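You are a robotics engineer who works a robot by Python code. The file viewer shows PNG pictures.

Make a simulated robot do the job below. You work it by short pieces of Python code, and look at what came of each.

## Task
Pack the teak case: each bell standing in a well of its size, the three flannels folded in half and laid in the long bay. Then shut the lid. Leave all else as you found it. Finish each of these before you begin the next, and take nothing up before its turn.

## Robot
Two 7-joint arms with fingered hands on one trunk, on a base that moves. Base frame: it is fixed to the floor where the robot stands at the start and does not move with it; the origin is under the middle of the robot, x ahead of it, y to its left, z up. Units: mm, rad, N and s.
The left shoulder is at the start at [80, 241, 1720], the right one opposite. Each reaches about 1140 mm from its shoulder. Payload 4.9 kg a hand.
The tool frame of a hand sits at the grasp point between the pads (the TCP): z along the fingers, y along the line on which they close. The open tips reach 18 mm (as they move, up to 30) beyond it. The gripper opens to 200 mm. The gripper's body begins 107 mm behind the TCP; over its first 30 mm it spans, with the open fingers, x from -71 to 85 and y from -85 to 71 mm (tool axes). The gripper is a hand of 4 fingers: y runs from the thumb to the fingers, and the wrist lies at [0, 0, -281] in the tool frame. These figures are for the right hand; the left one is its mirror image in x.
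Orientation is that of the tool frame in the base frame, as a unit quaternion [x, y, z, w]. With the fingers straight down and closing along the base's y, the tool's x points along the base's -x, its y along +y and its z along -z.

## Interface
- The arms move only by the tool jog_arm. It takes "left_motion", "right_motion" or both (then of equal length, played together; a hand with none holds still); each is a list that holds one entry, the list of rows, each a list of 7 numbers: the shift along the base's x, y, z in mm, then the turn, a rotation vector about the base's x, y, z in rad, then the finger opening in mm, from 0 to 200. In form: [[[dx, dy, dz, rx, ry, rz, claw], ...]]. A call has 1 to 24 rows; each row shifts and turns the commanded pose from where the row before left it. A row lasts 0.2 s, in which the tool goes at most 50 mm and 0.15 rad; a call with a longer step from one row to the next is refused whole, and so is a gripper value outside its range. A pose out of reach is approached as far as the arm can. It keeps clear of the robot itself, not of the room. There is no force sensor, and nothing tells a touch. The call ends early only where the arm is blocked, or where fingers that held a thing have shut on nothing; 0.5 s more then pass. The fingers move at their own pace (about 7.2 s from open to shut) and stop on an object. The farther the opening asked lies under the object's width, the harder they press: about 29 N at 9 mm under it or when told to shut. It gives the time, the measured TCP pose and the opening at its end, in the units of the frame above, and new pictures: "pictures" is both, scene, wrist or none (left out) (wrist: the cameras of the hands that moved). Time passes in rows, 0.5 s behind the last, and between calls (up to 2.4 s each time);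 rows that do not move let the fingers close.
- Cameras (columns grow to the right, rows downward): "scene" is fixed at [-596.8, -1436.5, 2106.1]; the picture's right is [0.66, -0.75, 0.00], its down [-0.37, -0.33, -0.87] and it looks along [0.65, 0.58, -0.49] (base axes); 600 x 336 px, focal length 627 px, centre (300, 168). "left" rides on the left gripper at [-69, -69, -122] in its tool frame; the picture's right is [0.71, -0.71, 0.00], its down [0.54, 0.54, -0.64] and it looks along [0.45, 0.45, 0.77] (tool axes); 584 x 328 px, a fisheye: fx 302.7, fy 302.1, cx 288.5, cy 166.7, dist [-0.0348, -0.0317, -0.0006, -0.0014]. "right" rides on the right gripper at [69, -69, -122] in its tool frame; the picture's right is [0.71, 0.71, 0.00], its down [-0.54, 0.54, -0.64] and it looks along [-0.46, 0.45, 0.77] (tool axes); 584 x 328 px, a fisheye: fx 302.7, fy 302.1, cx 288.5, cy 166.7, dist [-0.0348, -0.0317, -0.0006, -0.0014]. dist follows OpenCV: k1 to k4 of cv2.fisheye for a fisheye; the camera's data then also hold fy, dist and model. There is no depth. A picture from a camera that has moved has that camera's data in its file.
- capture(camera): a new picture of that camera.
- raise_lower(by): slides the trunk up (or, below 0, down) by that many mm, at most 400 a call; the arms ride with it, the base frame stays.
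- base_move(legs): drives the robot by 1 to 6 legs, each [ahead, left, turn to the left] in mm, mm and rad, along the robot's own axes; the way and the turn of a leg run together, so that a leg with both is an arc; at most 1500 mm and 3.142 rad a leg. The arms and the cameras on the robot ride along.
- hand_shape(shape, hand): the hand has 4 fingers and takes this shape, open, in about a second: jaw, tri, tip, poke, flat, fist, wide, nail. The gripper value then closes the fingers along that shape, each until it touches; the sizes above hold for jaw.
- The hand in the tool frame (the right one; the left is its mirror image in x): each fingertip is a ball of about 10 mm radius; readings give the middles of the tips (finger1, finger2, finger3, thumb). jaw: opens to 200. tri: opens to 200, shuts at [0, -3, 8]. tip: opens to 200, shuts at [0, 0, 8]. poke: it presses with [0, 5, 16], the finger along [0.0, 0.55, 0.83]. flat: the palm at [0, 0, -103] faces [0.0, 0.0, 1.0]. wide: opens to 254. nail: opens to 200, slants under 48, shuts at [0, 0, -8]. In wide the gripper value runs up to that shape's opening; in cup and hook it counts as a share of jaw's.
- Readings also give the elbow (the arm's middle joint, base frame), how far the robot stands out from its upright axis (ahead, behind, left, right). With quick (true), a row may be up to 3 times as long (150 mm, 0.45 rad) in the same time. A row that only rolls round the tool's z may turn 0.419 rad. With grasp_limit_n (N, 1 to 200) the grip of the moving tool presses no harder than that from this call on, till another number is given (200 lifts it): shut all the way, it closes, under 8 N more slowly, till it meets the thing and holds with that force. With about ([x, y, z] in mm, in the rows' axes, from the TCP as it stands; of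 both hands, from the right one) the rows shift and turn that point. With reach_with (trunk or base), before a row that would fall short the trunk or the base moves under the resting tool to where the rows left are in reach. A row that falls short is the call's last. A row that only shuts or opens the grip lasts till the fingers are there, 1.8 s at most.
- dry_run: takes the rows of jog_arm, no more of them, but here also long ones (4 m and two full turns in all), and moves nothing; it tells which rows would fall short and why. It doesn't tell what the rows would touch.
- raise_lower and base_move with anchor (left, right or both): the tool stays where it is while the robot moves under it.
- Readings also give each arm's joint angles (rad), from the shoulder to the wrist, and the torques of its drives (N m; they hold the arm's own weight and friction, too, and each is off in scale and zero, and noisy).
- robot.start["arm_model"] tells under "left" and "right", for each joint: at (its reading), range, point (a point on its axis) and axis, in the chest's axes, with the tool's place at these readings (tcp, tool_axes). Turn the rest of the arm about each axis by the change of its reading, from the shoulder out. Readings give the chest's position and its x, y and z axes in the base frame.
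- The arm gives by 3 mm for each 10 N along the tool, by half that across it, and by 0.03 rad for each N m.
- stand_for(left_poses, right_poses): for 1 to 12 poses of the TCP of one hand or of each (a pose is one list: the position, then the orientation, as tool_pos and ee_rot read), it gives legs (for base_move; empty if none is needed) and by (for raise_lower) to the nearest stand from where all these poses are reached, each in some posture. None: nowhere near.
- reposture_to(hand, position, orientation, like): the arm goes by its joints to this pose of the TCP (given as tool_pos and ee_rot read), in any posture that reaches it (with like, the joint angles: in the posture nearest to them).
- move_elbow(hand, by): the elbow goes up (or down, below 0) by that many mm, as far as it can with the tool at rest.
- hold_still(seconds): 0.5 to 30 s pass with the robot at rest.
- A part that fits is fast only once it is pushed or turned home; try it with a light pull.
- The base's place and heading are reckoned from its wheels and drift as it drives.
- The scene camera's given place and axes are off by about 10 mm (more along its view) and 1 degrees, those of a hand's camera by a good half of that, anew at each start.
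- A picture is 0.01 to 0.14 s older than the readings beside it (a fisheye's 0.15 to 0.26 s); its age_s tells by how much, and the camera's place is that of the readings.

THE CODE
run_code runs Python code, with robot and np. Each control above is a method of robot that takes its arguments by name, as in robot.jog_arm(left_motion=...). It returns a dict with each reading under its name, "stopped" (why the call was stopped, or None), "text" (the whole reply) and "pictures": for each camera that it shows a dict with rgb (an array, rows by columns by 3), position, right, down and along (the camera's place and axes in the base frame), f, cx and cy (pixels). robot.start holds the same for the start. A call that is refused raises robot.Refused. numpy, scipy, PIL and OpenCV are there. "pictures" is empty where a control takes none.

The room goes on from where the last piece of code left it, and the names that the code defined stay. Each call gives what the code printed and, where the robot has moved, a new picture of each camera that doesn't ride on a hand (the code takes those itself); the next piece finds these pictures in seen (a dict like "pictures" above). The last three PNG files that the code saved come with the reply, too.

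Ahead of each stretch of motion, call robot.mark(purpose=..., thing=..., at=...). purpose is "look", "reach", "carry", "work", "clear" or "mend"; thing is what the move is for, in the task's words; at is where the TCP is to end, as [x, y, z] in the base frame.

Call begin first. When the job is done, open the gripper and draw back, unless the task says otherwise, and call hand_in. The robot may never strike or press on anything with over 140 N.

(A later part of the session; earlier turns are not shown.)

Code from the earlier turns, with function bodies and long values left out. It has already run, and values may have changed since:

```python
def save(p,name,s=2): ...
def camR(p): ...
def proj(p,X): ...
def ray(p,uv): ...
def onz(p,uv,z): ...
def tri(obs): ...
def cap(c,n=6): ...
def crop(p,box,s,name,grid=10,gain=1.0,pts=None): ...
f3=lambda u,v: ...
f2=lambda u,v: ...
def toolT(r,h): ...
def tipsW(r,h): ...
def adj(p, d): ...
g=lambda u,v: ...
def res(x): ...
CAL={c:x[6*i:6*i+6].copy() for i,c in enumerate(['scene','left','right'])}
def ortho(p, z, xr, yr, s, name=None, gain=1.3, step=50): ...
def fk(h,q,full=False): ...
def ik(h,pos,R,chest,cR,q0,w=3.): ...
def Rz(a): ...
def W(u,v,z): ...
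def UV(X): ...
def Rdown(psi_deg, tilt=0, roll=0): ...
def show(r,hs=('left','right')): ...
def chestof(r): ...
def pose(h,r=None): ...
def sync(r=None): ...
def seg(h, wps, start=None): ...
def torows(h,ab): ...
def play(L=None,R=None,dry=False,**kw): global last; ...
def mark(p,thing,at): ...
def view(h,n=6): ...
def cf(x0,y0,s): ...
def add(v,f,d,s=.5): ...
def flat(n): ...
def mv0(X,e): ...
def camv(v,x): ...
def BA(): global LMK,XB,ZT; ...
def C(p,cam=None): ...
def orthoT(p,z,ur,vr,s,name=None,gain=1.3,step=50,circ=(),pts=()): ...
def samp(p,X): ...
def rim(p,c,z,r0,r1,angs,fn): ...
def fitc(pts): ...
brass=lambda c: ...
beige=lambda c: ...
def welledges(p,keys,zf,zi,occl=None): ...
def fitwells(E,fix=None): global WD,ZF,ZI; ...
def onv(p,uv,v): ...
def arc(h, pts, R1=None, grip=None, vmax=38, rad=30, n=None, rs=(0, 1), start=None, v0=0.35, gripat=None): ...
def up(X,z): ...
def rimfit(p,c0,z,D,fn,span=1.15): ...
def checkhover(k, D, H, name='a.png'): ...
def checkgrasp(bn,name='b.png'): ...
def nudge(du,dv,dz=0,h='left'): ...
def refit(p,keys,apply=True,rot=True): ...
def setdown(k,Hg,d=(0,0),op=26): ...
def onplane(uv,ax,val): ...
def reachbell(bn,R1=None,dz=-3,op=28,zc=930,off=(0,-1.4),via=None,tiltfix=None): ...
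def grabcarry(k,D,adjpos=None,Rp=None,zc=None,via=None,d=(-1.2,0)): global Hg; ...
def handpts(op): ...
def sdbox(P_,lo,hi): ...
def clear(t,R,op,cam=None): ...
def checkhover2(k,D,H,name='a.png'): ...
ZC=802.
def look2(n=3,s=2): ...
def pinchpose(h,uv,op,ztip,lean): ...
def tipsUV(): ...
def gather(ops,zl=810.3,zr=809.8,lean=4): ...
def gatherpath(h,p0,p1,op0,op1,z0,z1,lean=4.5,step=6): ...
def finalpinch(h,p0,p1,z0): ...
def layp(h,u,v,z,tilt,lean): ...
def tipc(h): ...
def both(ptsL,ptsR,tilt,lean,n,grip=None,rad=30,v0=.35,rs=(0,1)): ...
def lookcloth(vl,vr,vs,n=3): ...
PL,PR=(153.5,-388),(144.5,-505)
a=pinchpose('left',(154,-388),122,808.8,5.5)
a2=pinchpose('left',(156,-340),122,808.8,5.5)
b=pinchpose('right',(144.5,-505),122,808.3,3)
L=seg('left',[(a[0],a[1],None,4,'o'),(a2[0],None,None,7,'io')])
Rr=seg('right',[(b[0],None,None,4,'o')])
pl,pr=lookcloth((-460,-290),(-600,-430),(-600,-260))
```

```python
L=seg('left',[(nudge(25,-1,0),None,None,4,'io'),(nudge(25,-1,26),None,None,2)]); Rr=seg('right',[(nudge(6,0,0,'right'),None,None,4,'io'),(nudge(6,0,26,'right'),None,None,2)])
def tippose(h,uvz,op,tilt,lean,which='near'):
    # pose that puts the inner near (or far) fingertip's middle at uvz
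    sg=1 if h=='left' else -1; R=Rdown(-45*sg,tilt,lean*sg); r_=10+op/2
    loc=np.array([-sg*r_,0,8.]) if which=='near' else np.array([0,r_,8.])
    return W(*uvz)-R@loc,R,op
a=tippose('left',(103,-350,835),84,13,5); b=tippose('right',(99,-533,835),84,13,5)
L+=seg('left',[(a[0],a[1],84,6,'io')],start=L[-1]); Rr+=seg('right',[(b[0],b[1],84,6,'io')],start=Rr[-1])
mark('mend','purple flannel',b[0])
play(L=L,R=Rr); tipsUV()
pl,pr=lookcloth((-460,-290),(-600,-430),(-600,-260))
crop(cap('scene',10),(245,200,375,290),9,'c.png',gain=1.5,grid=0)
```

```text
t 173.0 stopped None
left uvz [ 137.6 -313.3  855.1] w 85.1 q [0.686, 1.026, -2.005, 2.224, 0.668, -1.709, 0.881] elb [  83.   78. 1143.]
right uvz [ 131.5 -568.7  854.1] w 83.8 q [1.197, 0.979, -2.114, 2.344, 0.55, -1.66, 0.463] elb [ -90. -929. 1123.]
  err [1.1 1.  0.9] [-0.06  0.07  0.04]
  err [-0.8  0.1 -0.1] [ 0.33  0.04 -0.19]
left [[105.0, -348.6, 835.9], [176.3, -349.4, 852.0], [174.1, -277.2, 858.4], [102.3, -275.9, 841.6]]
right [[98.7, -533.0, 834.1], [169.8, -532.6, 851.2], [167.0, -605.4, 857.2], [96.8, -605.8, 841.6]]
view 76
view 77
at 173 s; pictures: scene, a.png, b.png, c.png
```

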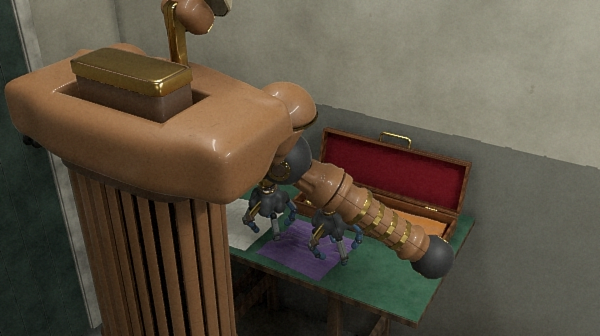

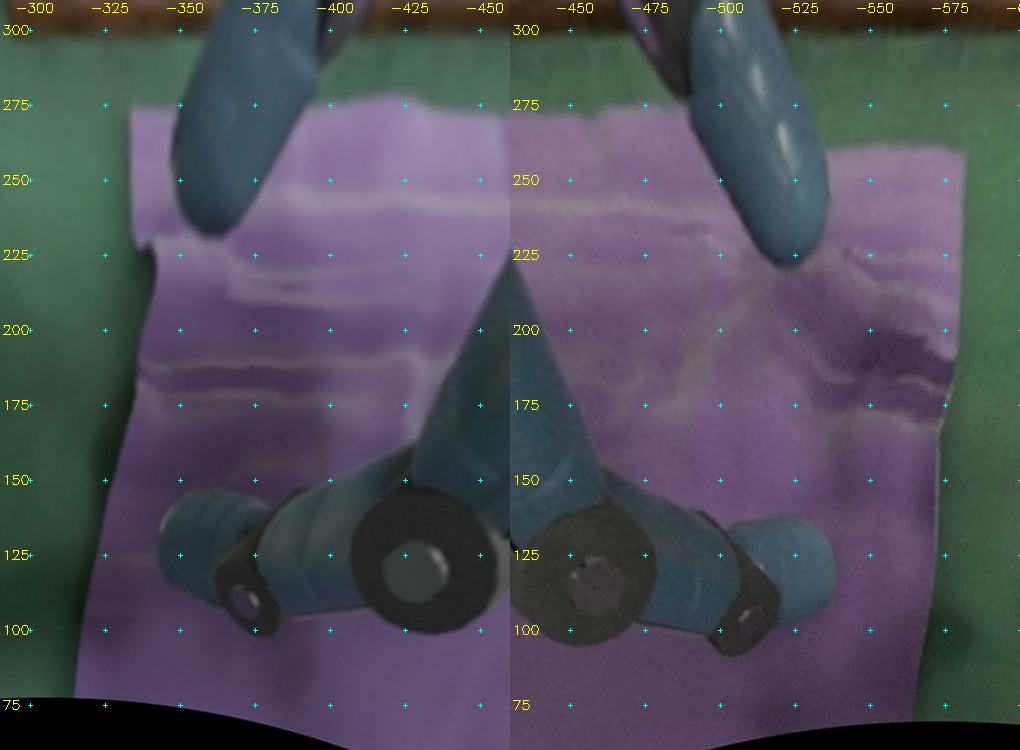

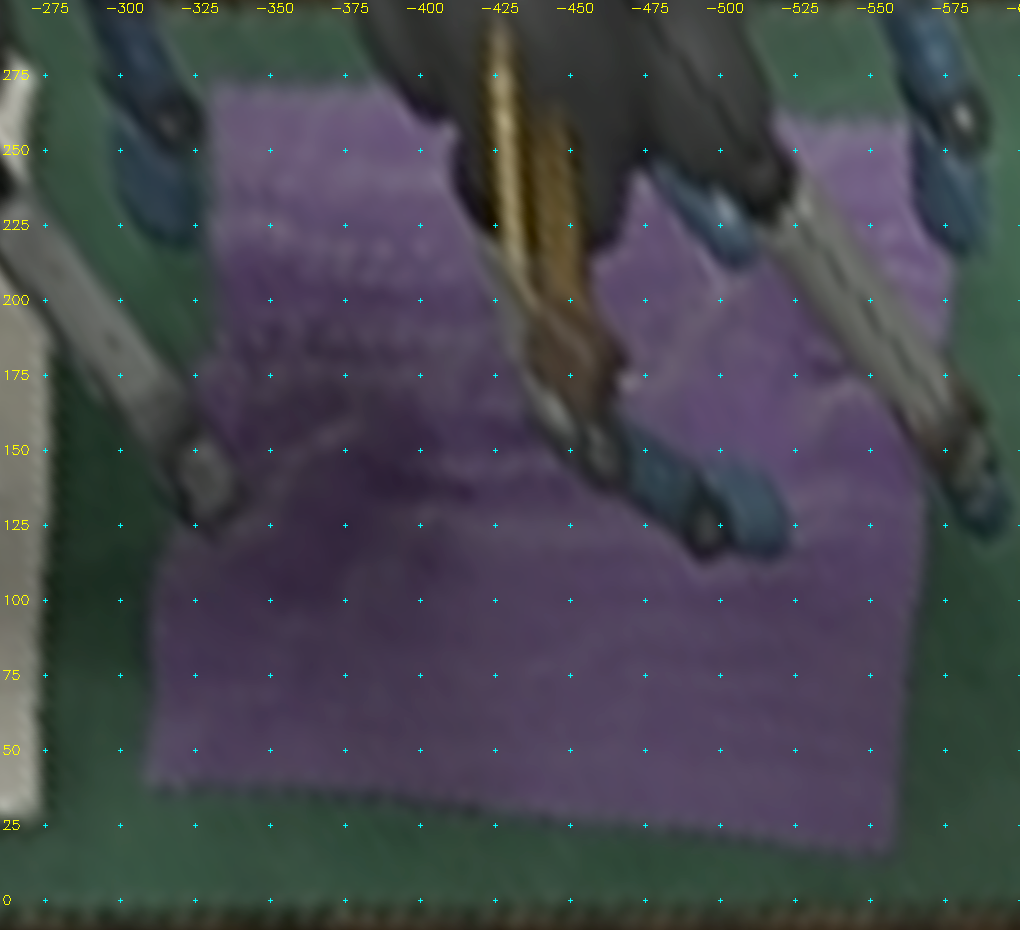

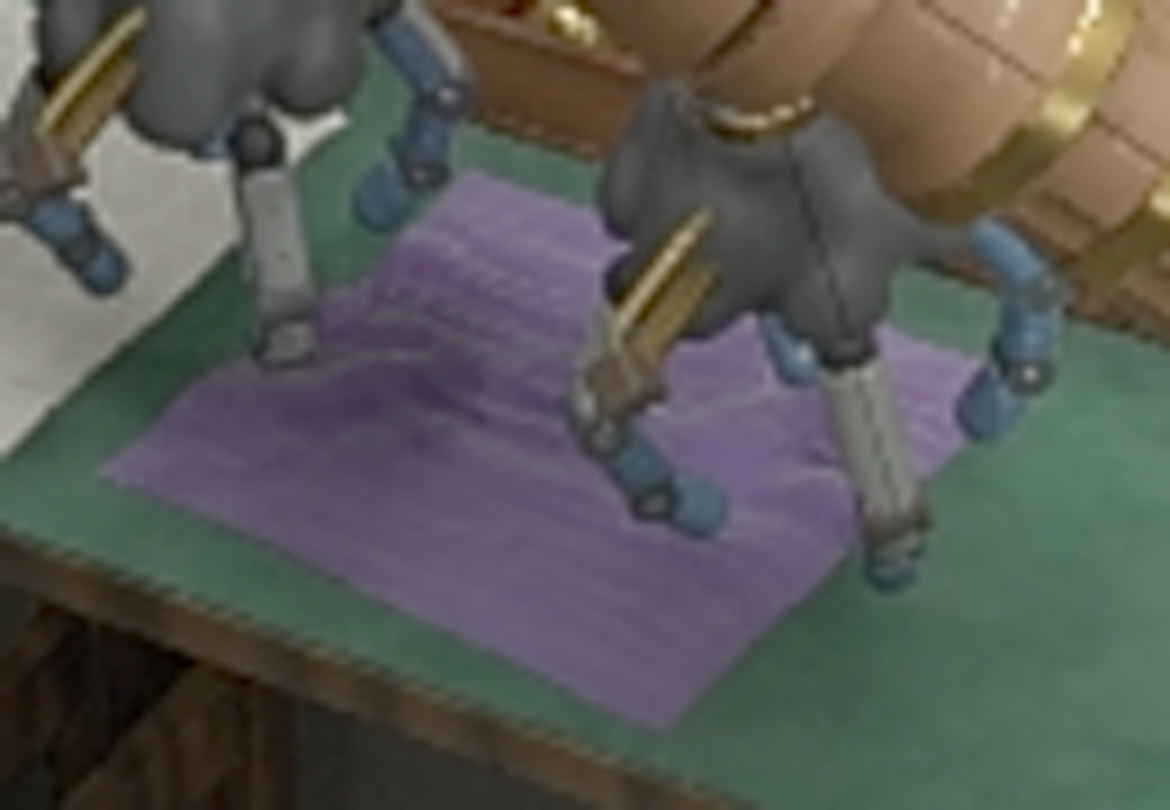

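```python
import time
tipsUV()
```

```text
left [[105.0, -348.6, 835.9], [176.3, -349.4, 852.0], [174.1, -277.2, 858.4], [102.3, -275.9, 841.6]]
right [[98.7, -533.0, 834.1], [169.8, -532.6, 851.2], [167.0, -605.4, 857.2], [96.8, -605.8, 841.6]]
at 173 s; pictures: none, as the robot has not moved
```

```python
pl,pr=look2()
orthoT(adj(cap('scene',8),CAL['scene']),ZC,(-20,320),(-650,20),2,'c.png',gain=1.2,step=50)
```

```text
view 78
view 79
at 173 s; pictures: a.png, b.png, c.png
```

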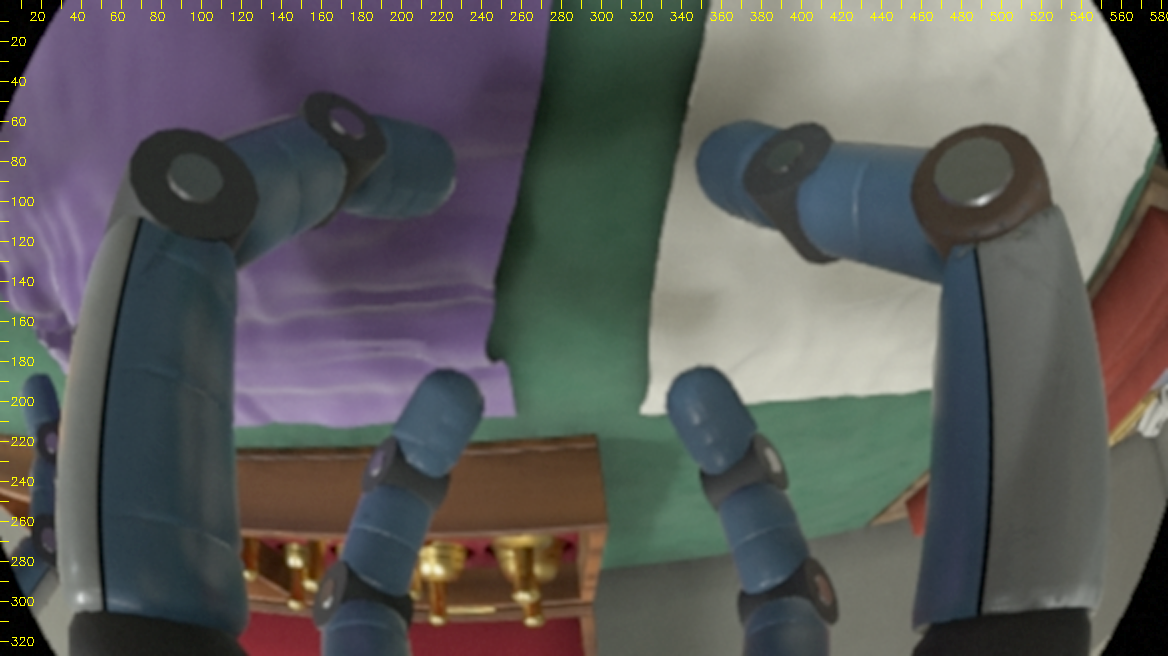

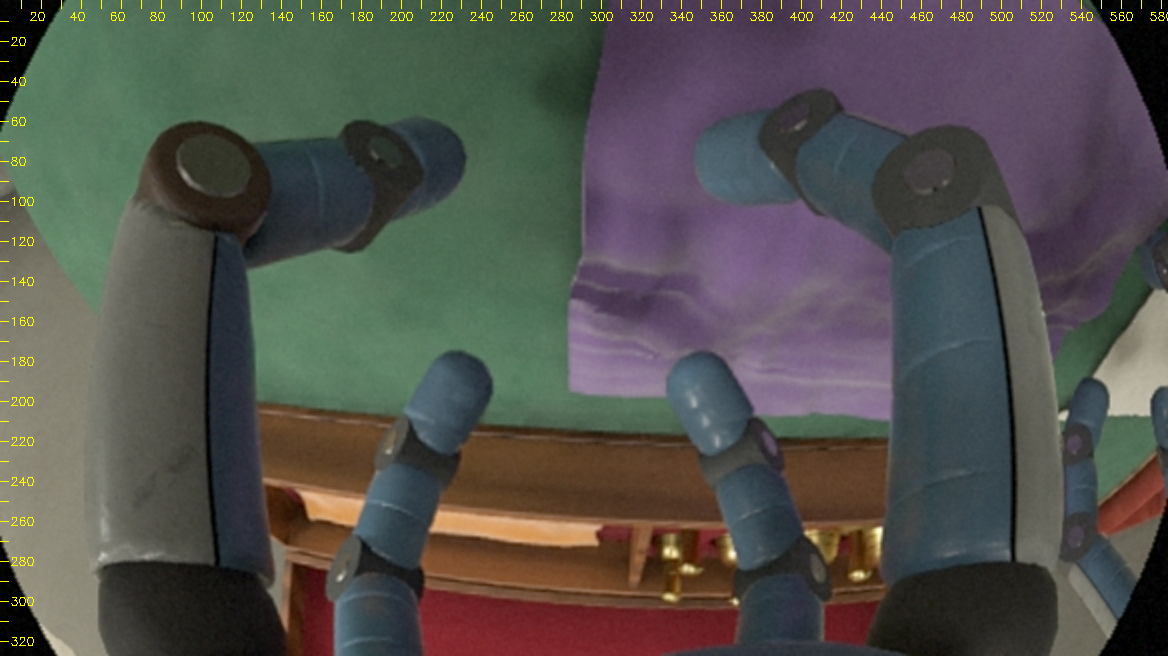

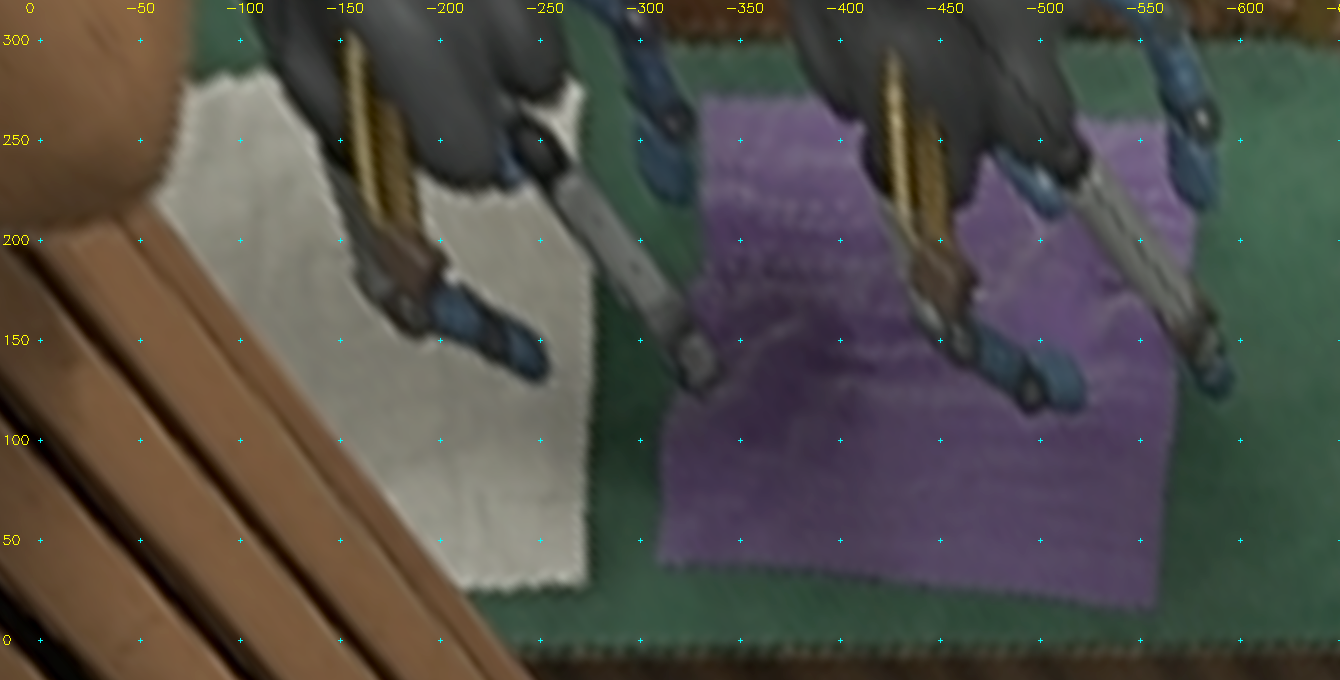

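```python
A=[]
for h,(u,v),z in (('left',(105,-350),808.8),('right',(91,-536),808.3)):
    X0,R0,_=tippose(h,(u,v,814),84,13,5); X1,_,_=tippose(h,(u+1,v,z),84,13,5); X2,_,_=tippose(h,(u+(48 if h=='left' else 58),v,z),84,13,5)
    A.append(seg(h,[(X0,R0,84,2,'i'),(X1,None,None,2),(X2,None,None,6,'io')]))
mark('work','purple flannel',A[0][-1][0])
r=play(L=A[0],R=A[1]); tipsUV()
pl,pr=look2()
orthoT(adj(cap('scene',8),CAL['scene']),ZC,(-20,320),(-650,-250),3,'c.png',gain=1.2,step=25);
```

```text
t 175.5 stopped None
left uvz [ 186.2 -313.2  829.6] w 85.1 q [0.674, 1.037, -1.977, 2.086, 0.695, -1.604, 0.785] elb [  87.   76. 1148.]
right uvz [ 179.3 -571.1  829.3] w 83.5 q [1.134, 0.976, -2.049, 2.197, 0.593, -1.581, 0.396] elb [ -69. -919. 1124.]
  err [-0.3  0.9  1.6] [-0.4   0.54 -0.28]
  err [-3.1  0.2  1.8] [0.33 0.63 0.31]
left [[154.2, -349.5, 811.5], [224.6, -349.5, 826.3], [222.9, -277.3, 832.5], [150.9, -275.6, 816.3]]
right [[147.7, -535.9, 811.4], [217.2, -534.7, 826.1], [215.1, -607.5, 831.9], [144.8, -608.6, 817.1]]
view 80
view 81
at 176 s; pictures: scene, a.png, b.png, c.png
```

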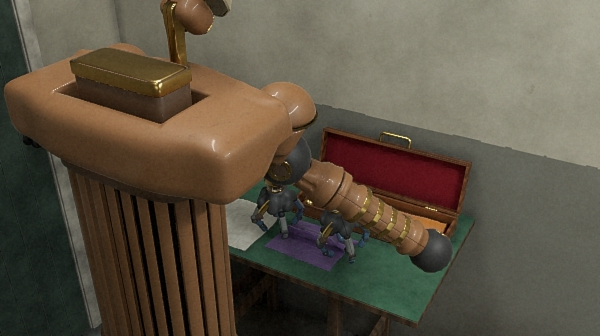

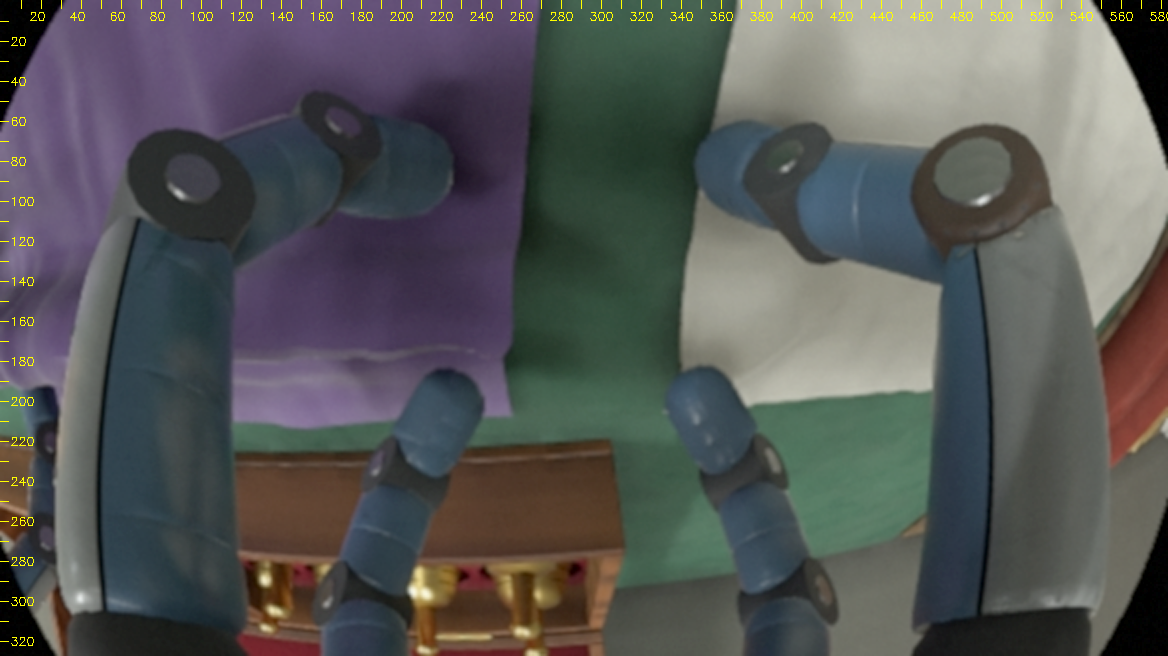

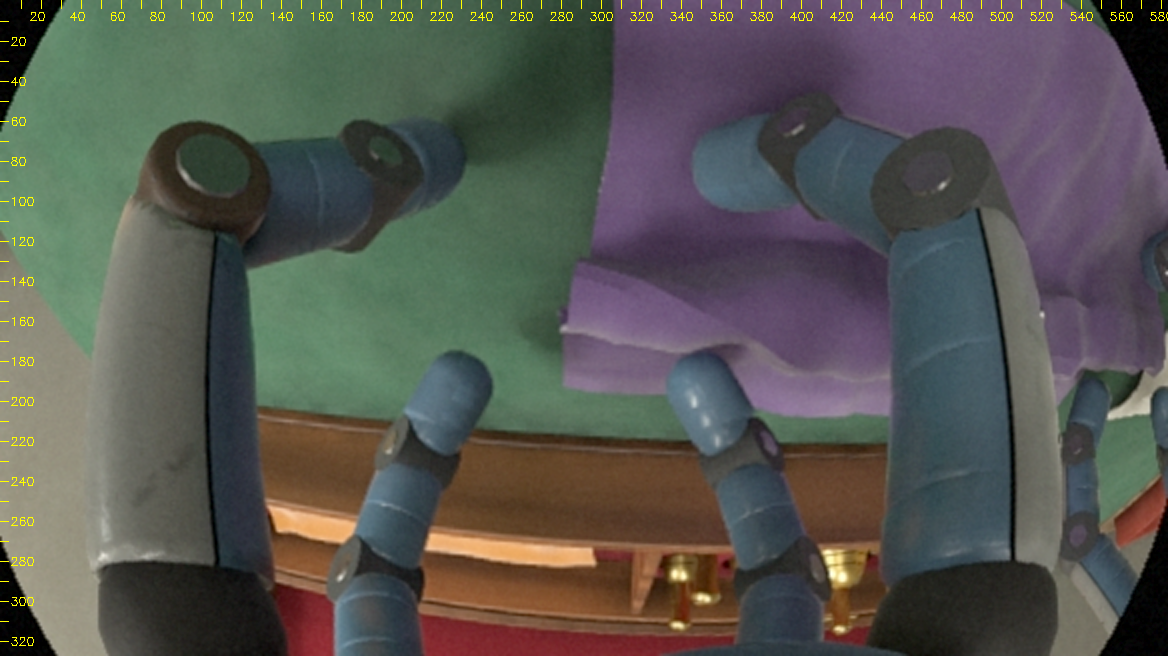

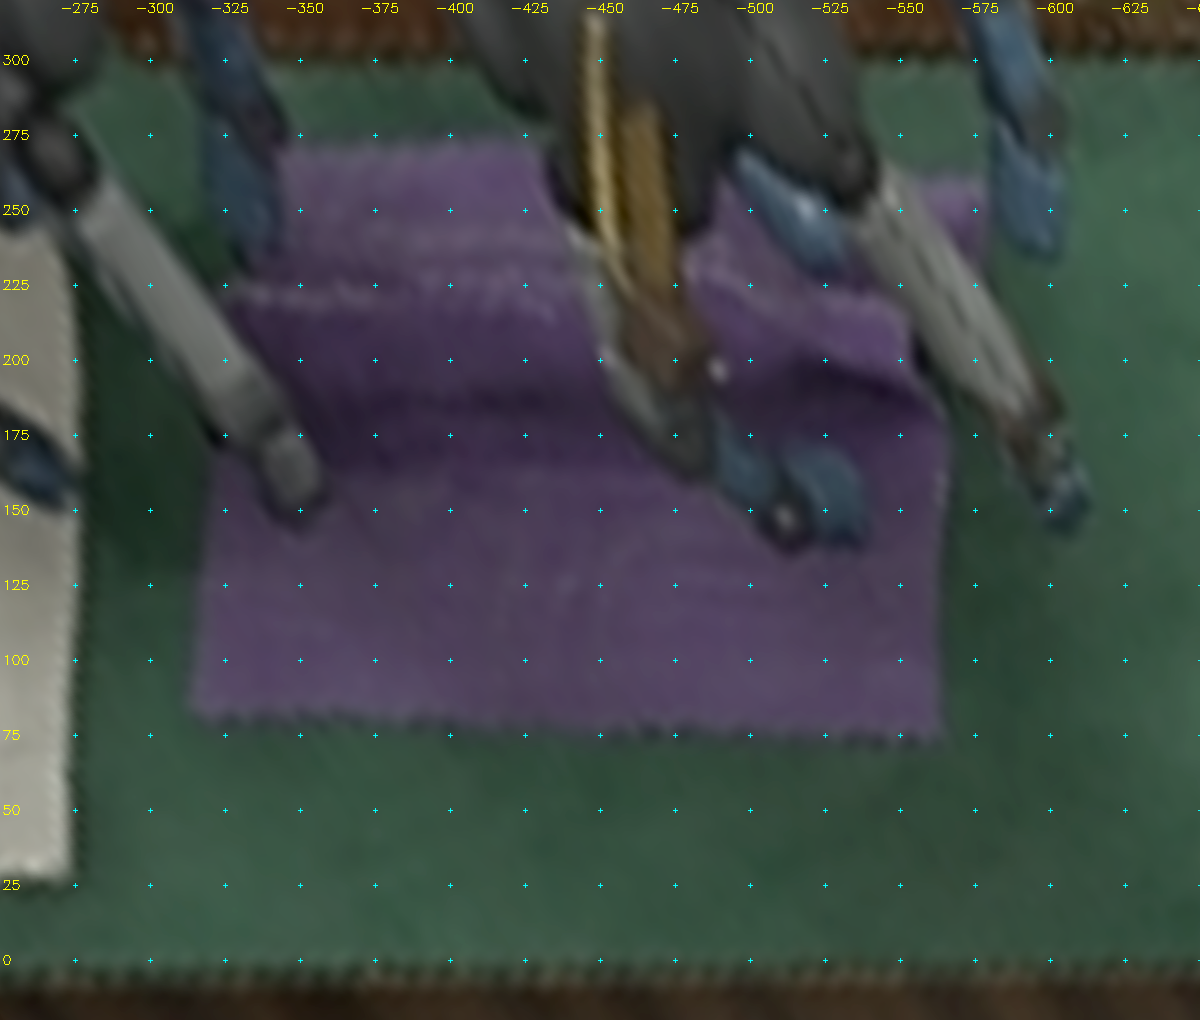

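```python
ps=adj(cap('scene',8),CAL['scene'])
crop(ps,(255,205,365,280),10,'a.png',gain=1.5)
crop(pr,(250,90,450,220),6,'b.png',gain=1.4)
crop(pl,(100,60,300,220),6,'c.png',gain=1.5)
print(UV(pl['position']),UV(pr['position']))
```

```text
[  73.252 -321.181  919.922] [  60.234 -561.555  926.149]
at 176 s; pictures: a.png, b.png, c.png
```

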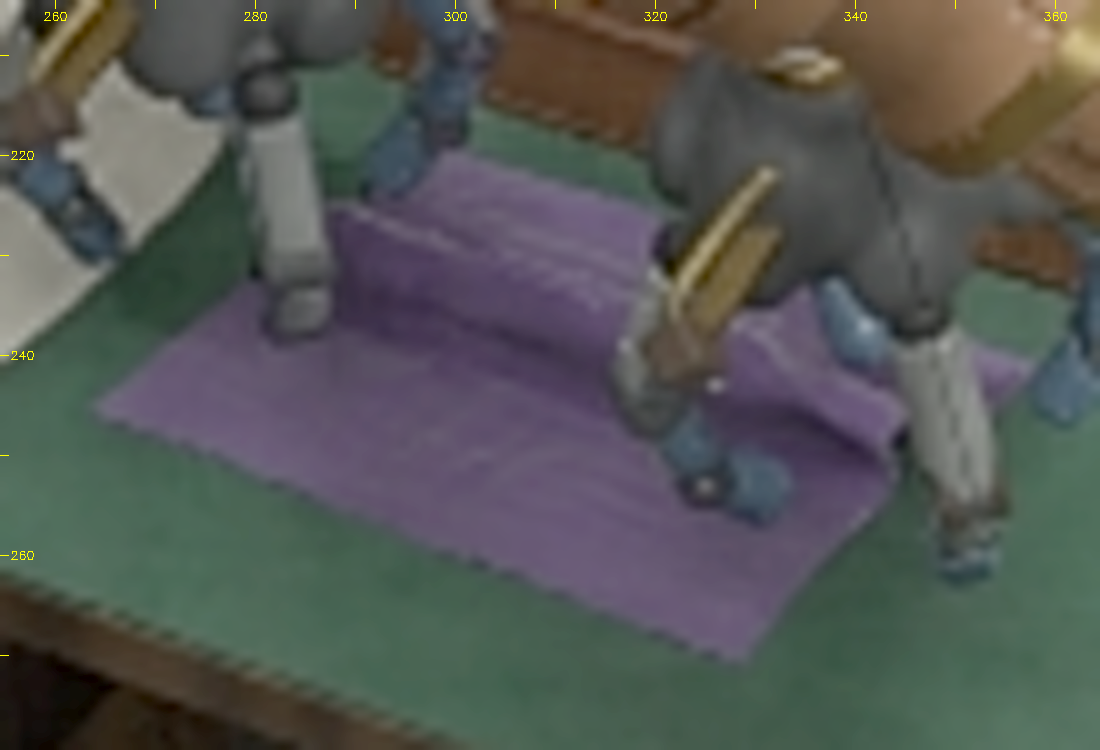

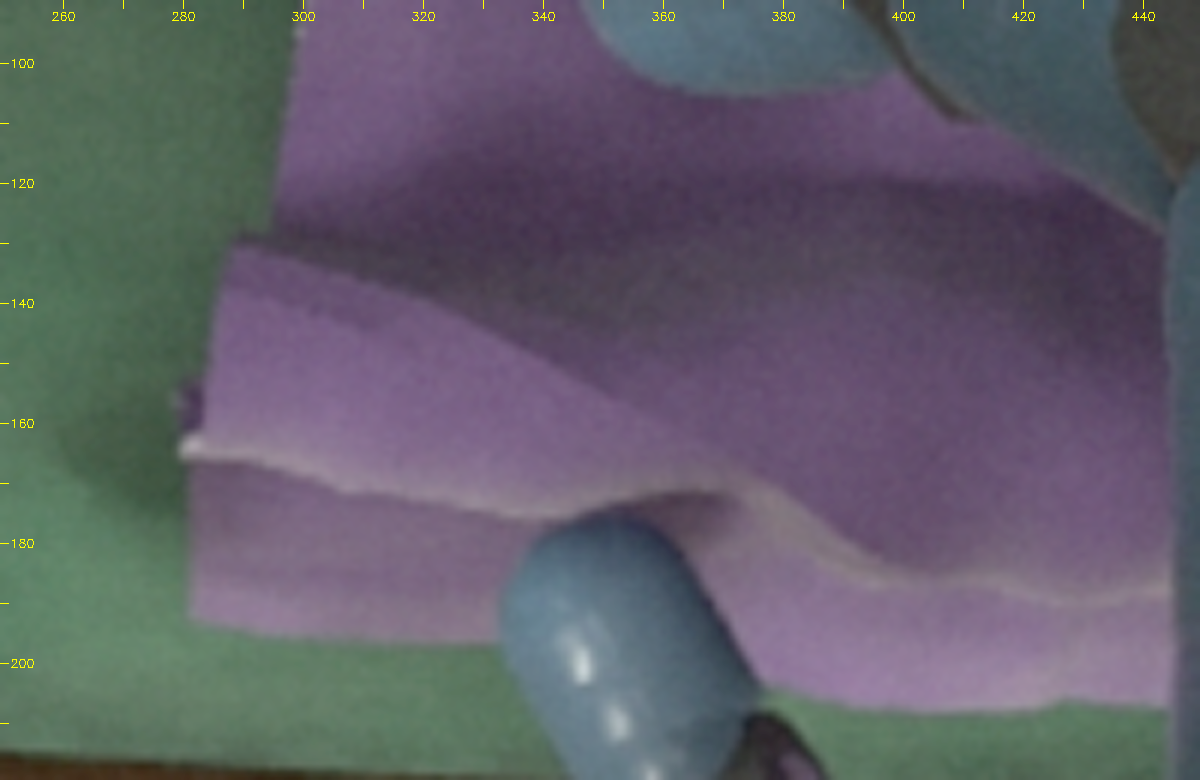

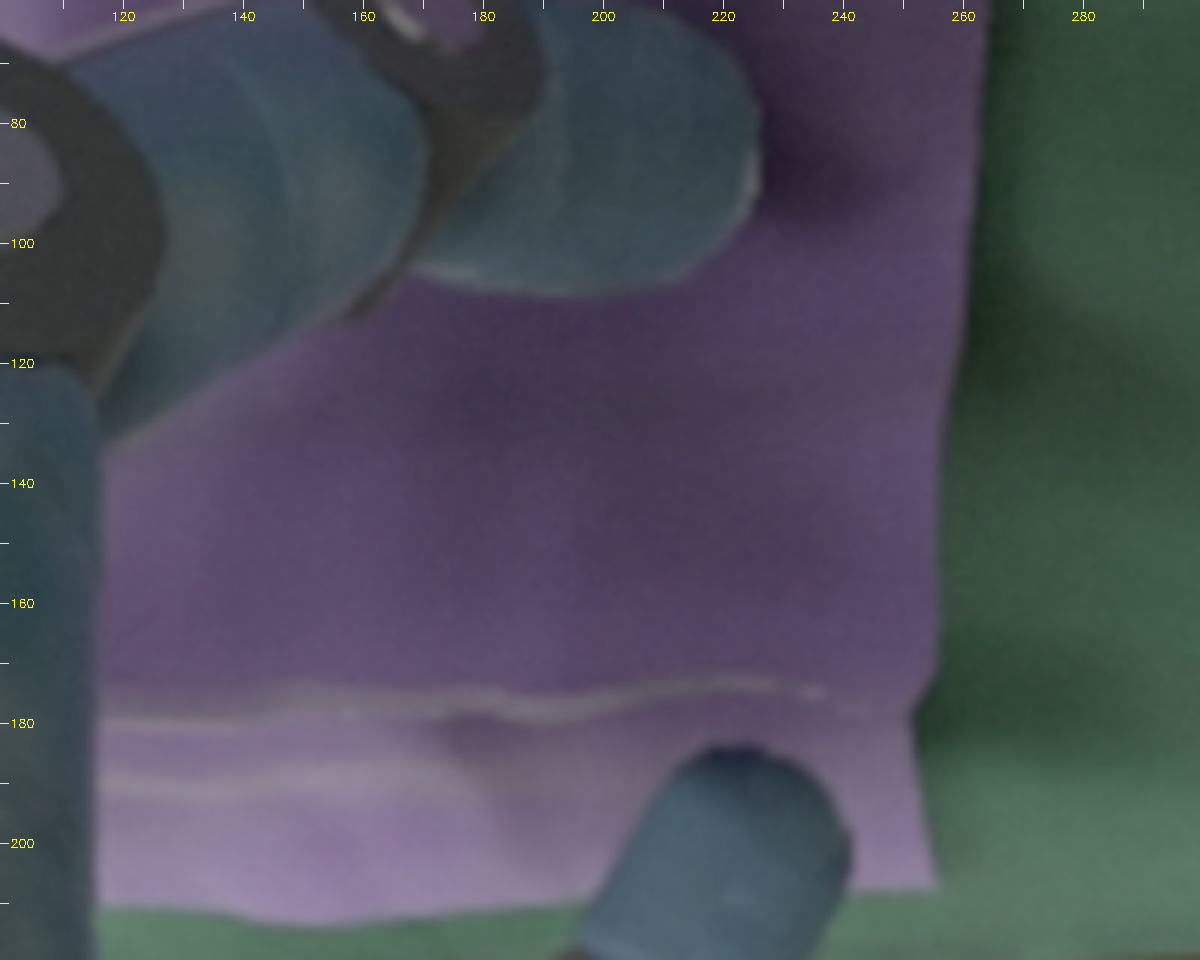

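```python
def T(obs):
    X,e=tri(obs); print(UV(X).round(1),[x.tolist() for x in e])
T([(pr,(288,129)),(ps,(343,249.5))])
T([(pr,(281,165)),(ps,(345,245.5))])
T([(pr,(372,171)),(ps,(333.5,243))])
T([(pl,(254,175)),(ps,(287.5,225))])
for uv in [(281,193),(300,196),(330,197),(380,205),(420,208),(297,120),(300,90)]: print('R',uv,UV(onz(pr,uv,ZC)).round(1))
for uv in [(256,207),(200,210),(150,214),(120,211),(262,100),(259,125)]: print('L',uv,UV(onz(pl,uv,ZC)).round(1))
for uv in [(264,245.5),(329,271),(298,219.5),(358.5,241.5),(280,251.5),(318,266.5)]: print('S',uv,UV(onz(ps,uv,ZC)).round(1))
# crest along scene picture vs left camera
for uv in [(220,173),(190,179),(150,178),(120,180)]:
    best=None
    for z in np.arange(805,850,1.):
        X=onz(pl,uv,z); q=proj(ps,X)
        yl=np.interp(q[0],[287.5,293,300,310,316],[225,226.5,229.5,233,235.5])
        if best is None or abs(q[1]-yl)<best[0]: best=(abs(q[1]-yl),UV(X).round(1))
    print('crestL',best)
for uv in [(372,171),(400,186),(430,189)]:
    best=None
    for z in np.arange(805,850,1.):
        X=onz(pr,uv,z); q=proj(ps,X)
        yl=np.interp(q[0],[316,328,331,334],[234,236.5,238.5,243])
        if best is None or abs(q[1]-yl)<best[0]: best=(abs(q[1]-yl),UV(X).round(1))
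    print('crestR',best)
```

```text
[ 157.6 -571.4  832.7] [[-0.2, 1.1], [-0.1, 0.1]]
[ 167.3 -573.7  844.5] [[-0.1, -1.1], [0.0, -0.2]]
[ 158.7 -535.8  849. ] [[-2.4, -6.4], [-0.1, -0.9]]
[ 211.1 -330.2  814.6] [[-1.1, -5.4], [0.2, -0.9]]
R (281, 193) [ 260.5 -581.5  802. ]
R (300, 196) [ 263.4 -566.7  802. ]
R (330, 197) [ 262.6 -543.1  802. ]
R (380, 205) [ 272.  -500.2  802. ]
R (420, 208) [ 275.4 -462.5  802. ]
R (297, 120) [ 180.9 -569.1  802. ]
R (300, 90) [ 158.8 -567.5  802. ]
L (256, 207) [ 275.2 -332.6  802. ]
L (200, 210) [ 275.9 -377.3  802. ]
L (150, 214) [ 280.4 -422.9  802. ]
L (120, 211) [ 274.8 -450.5  802. ]
L (262, 100) [ 170.5 -322.7  802. ]
L (259, 125) [ 188.  -325.1  802. ]
S (264, 245.5) [  82.6 -314.6  802. ]
S (329, 271) [  74.2 -564.9  802. ]
S (298, 219.5) [ 267.6 -338.8  802. ]
S (358.5, 241.5) [ 258.  -580.6  802. ]
S (280, 251.5) [  81.7 -378.1  802. ]
S (318, 266.5) [  76.4 -524.   802. ]
crestL (np.float64(0.6662880254063452), array([ 186.8, -344.4,  834. ]))
crestL (np.float64(0.8468239875027166), array([ 172.6, -354.3,  847. ]))
crestL (np.float64(0.11232707840005673), array([ 167.8, -370.7,  849. ]))
crestL (np.float64(0.24480347337578223), array([ 168.1, -385.9,  849. ]))
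crestR (np.float64(1.0538819665436563), array([ 163.1, -533.8,  849. ]))
crestR (np.float64(0.2561138629822324), array([ 173.7, -517.8,  849. ]))
crestR (np.float64(0.017344048886059227), array([ 176.8, -500.5,  848. ]))
at 176 s; pictures: none, as the robot has not moved
```

```python
A=[]
for h,(u,v),z in (('left',(153,-350),809.3),('right',(149,-536),808.8)):
    P=[]
    for i,o in enumerate([78,72,66,60,54,48]):
        s=(i+1)/6
        X,R_,_=tippose(h,(u+13*s,v,z),o+3,13,5-s); P.append((X,R_,o))
    A.append(P)
mark('reach','purple flannel',A[0][-1][0])
r=play(L=A[0],R=A[1]); tipsUV()
pl,pr=look2()
orthoT(adj(cap('scene',8),CAL['scene']),ZC,(-20,320),(-650,-250),3,'c.png',gain=1.2,step=25);
```

```text
t 177.2 stopped None
left uvz [ 189.4 -324.   824.7] w 49.8 q [0.656, 1.025, -1.972, 2.068, 0.679, -1.595, 0.789] elb [  89.   68. 1143.]
right uvz [ 183.1 -560.4  823.7] w 49.5 q [1.115, 0.96, -2.047, 2.183, 0.578, -1.578, 0.407] elb [ -65. -912. 1118.]
  err [0.8 1.7 0.3] [-0.04  0.16 -0.15]
  err [-1.2 -0.1 -0.2] [-0.21  0.18 -0.  ]
left [[172.0, -342.8, 813.6], [210.9, -343.5, 821.6], [210.8, -303.6, 825.0], [168.3, -300.6, 814.2]]
right [[164.6, -541.8, 812.2], [204.0, -541.5, 821.3], [204.4, -581.3, 824.7], [162.0, -583.5, 814.1]]
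view 82
view 83
at 177 s; pictures: scene, a.png, b.png, c.png
```

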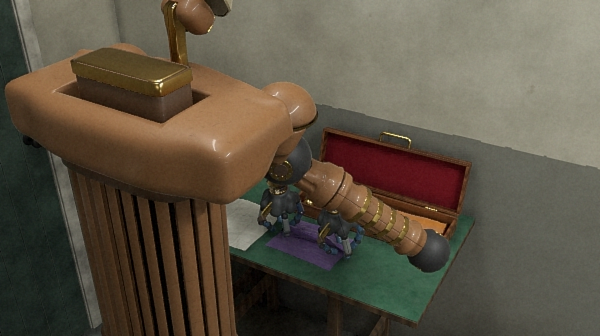

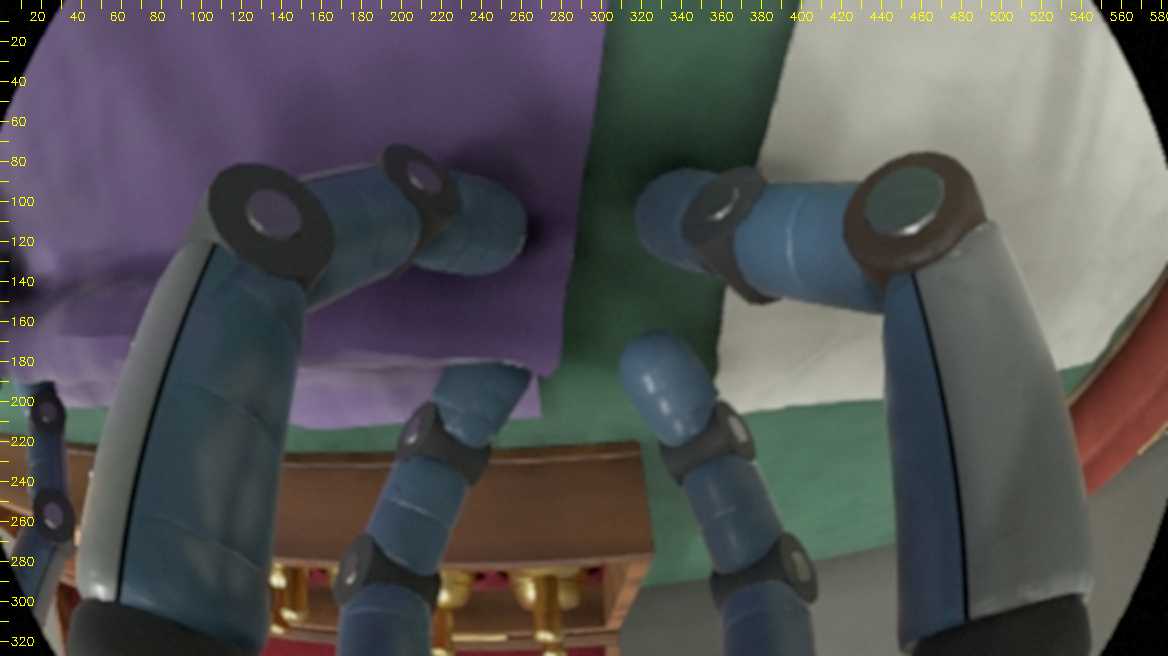

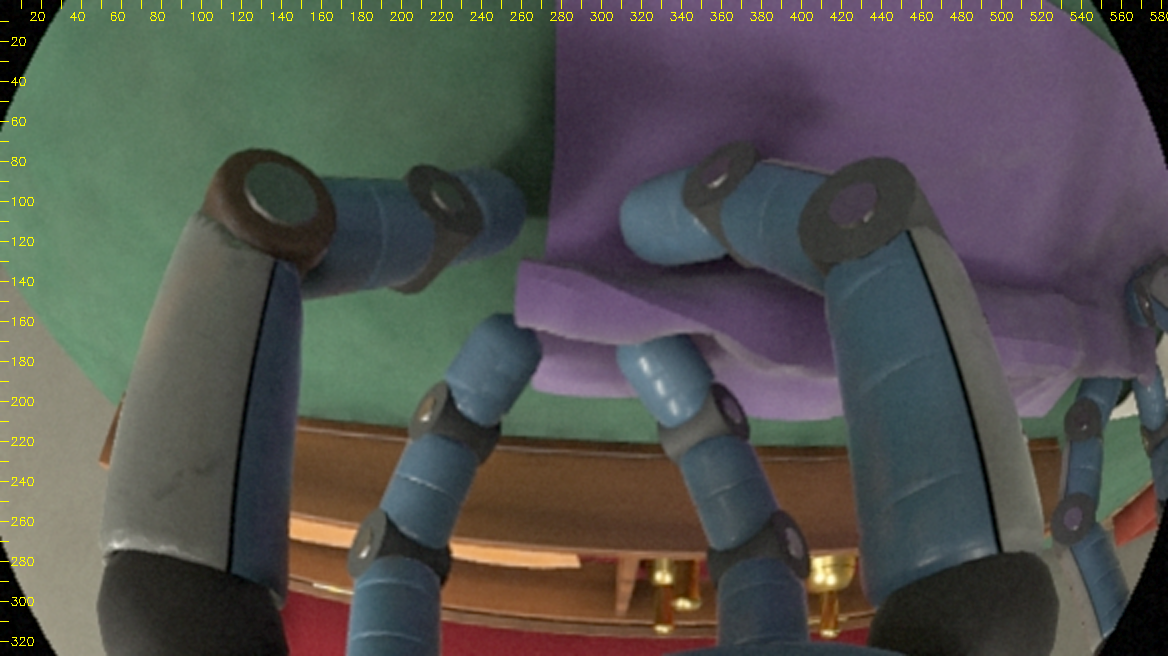

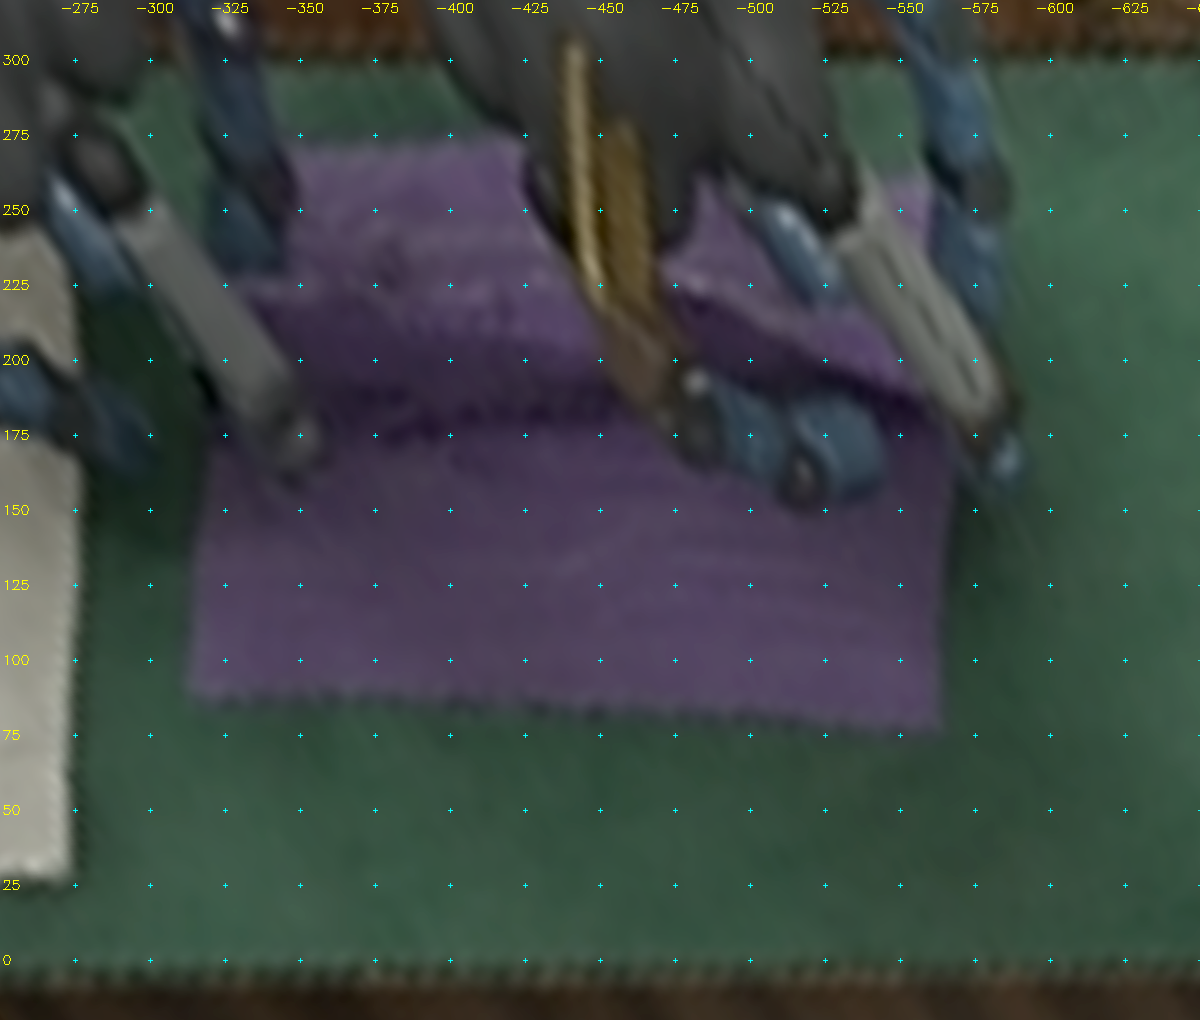

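```python
A=[]
for h,(u,v),z in (('left',(168,-349),810.0),('right',(163.5,-537),809.5)):
    P=[]
    for i,o in enumerate([42,36,29,22,14,0,0,0,0]):
        s=min(1,(i+1)/6); oo=[45,39,33,26,19,12,8,6,6][i]
        X,R_,_=tippose(h,(u+12*s,v,z+.5*s),oo,13-8*s*s,4-2.5*s); P.append((X,R_,o))
    A.append(P)
r=play(L=A[0],R=A[1],grasp_limit_n=20); tipsUV()
pl,pr=look2()
```

```text
t 179.8 stopped None
left uvz [ 190.4 -338.6  822.5] w 0.0 q [0.646, 1.007, -1.892, 1.988, 0.843, -1.557, 0.684] elb [  89.   62. 1140.]
right uvz [ 183.9 -545.8  822.5] w 2.6 q [1.063, 0.942, -1.955, 2.107, 0.749, -1.599, 0.344] elb [ -49. -898. 1114.]
  err [1.6 1.7 3. ] [-0.24  0.2  -0.15]
  err [-0.   0.1  3.5] [-0.25 -0.33  0.08]
left [[179.8, -347.0, 812.4], [199.7, -347.4, 813.0], [199.9, -331.7, 811.3], [183.7, -330.4, 812.1]]
right [[170.9, -536.6, 812.1], [190.4, -540.4, 810.3], [193.6, -555.9, 812.2], [173.2, -558.4, 811.1]]
view 84
view 85
at 180 s; pictures: scene, a.png, b.png, c.png
```

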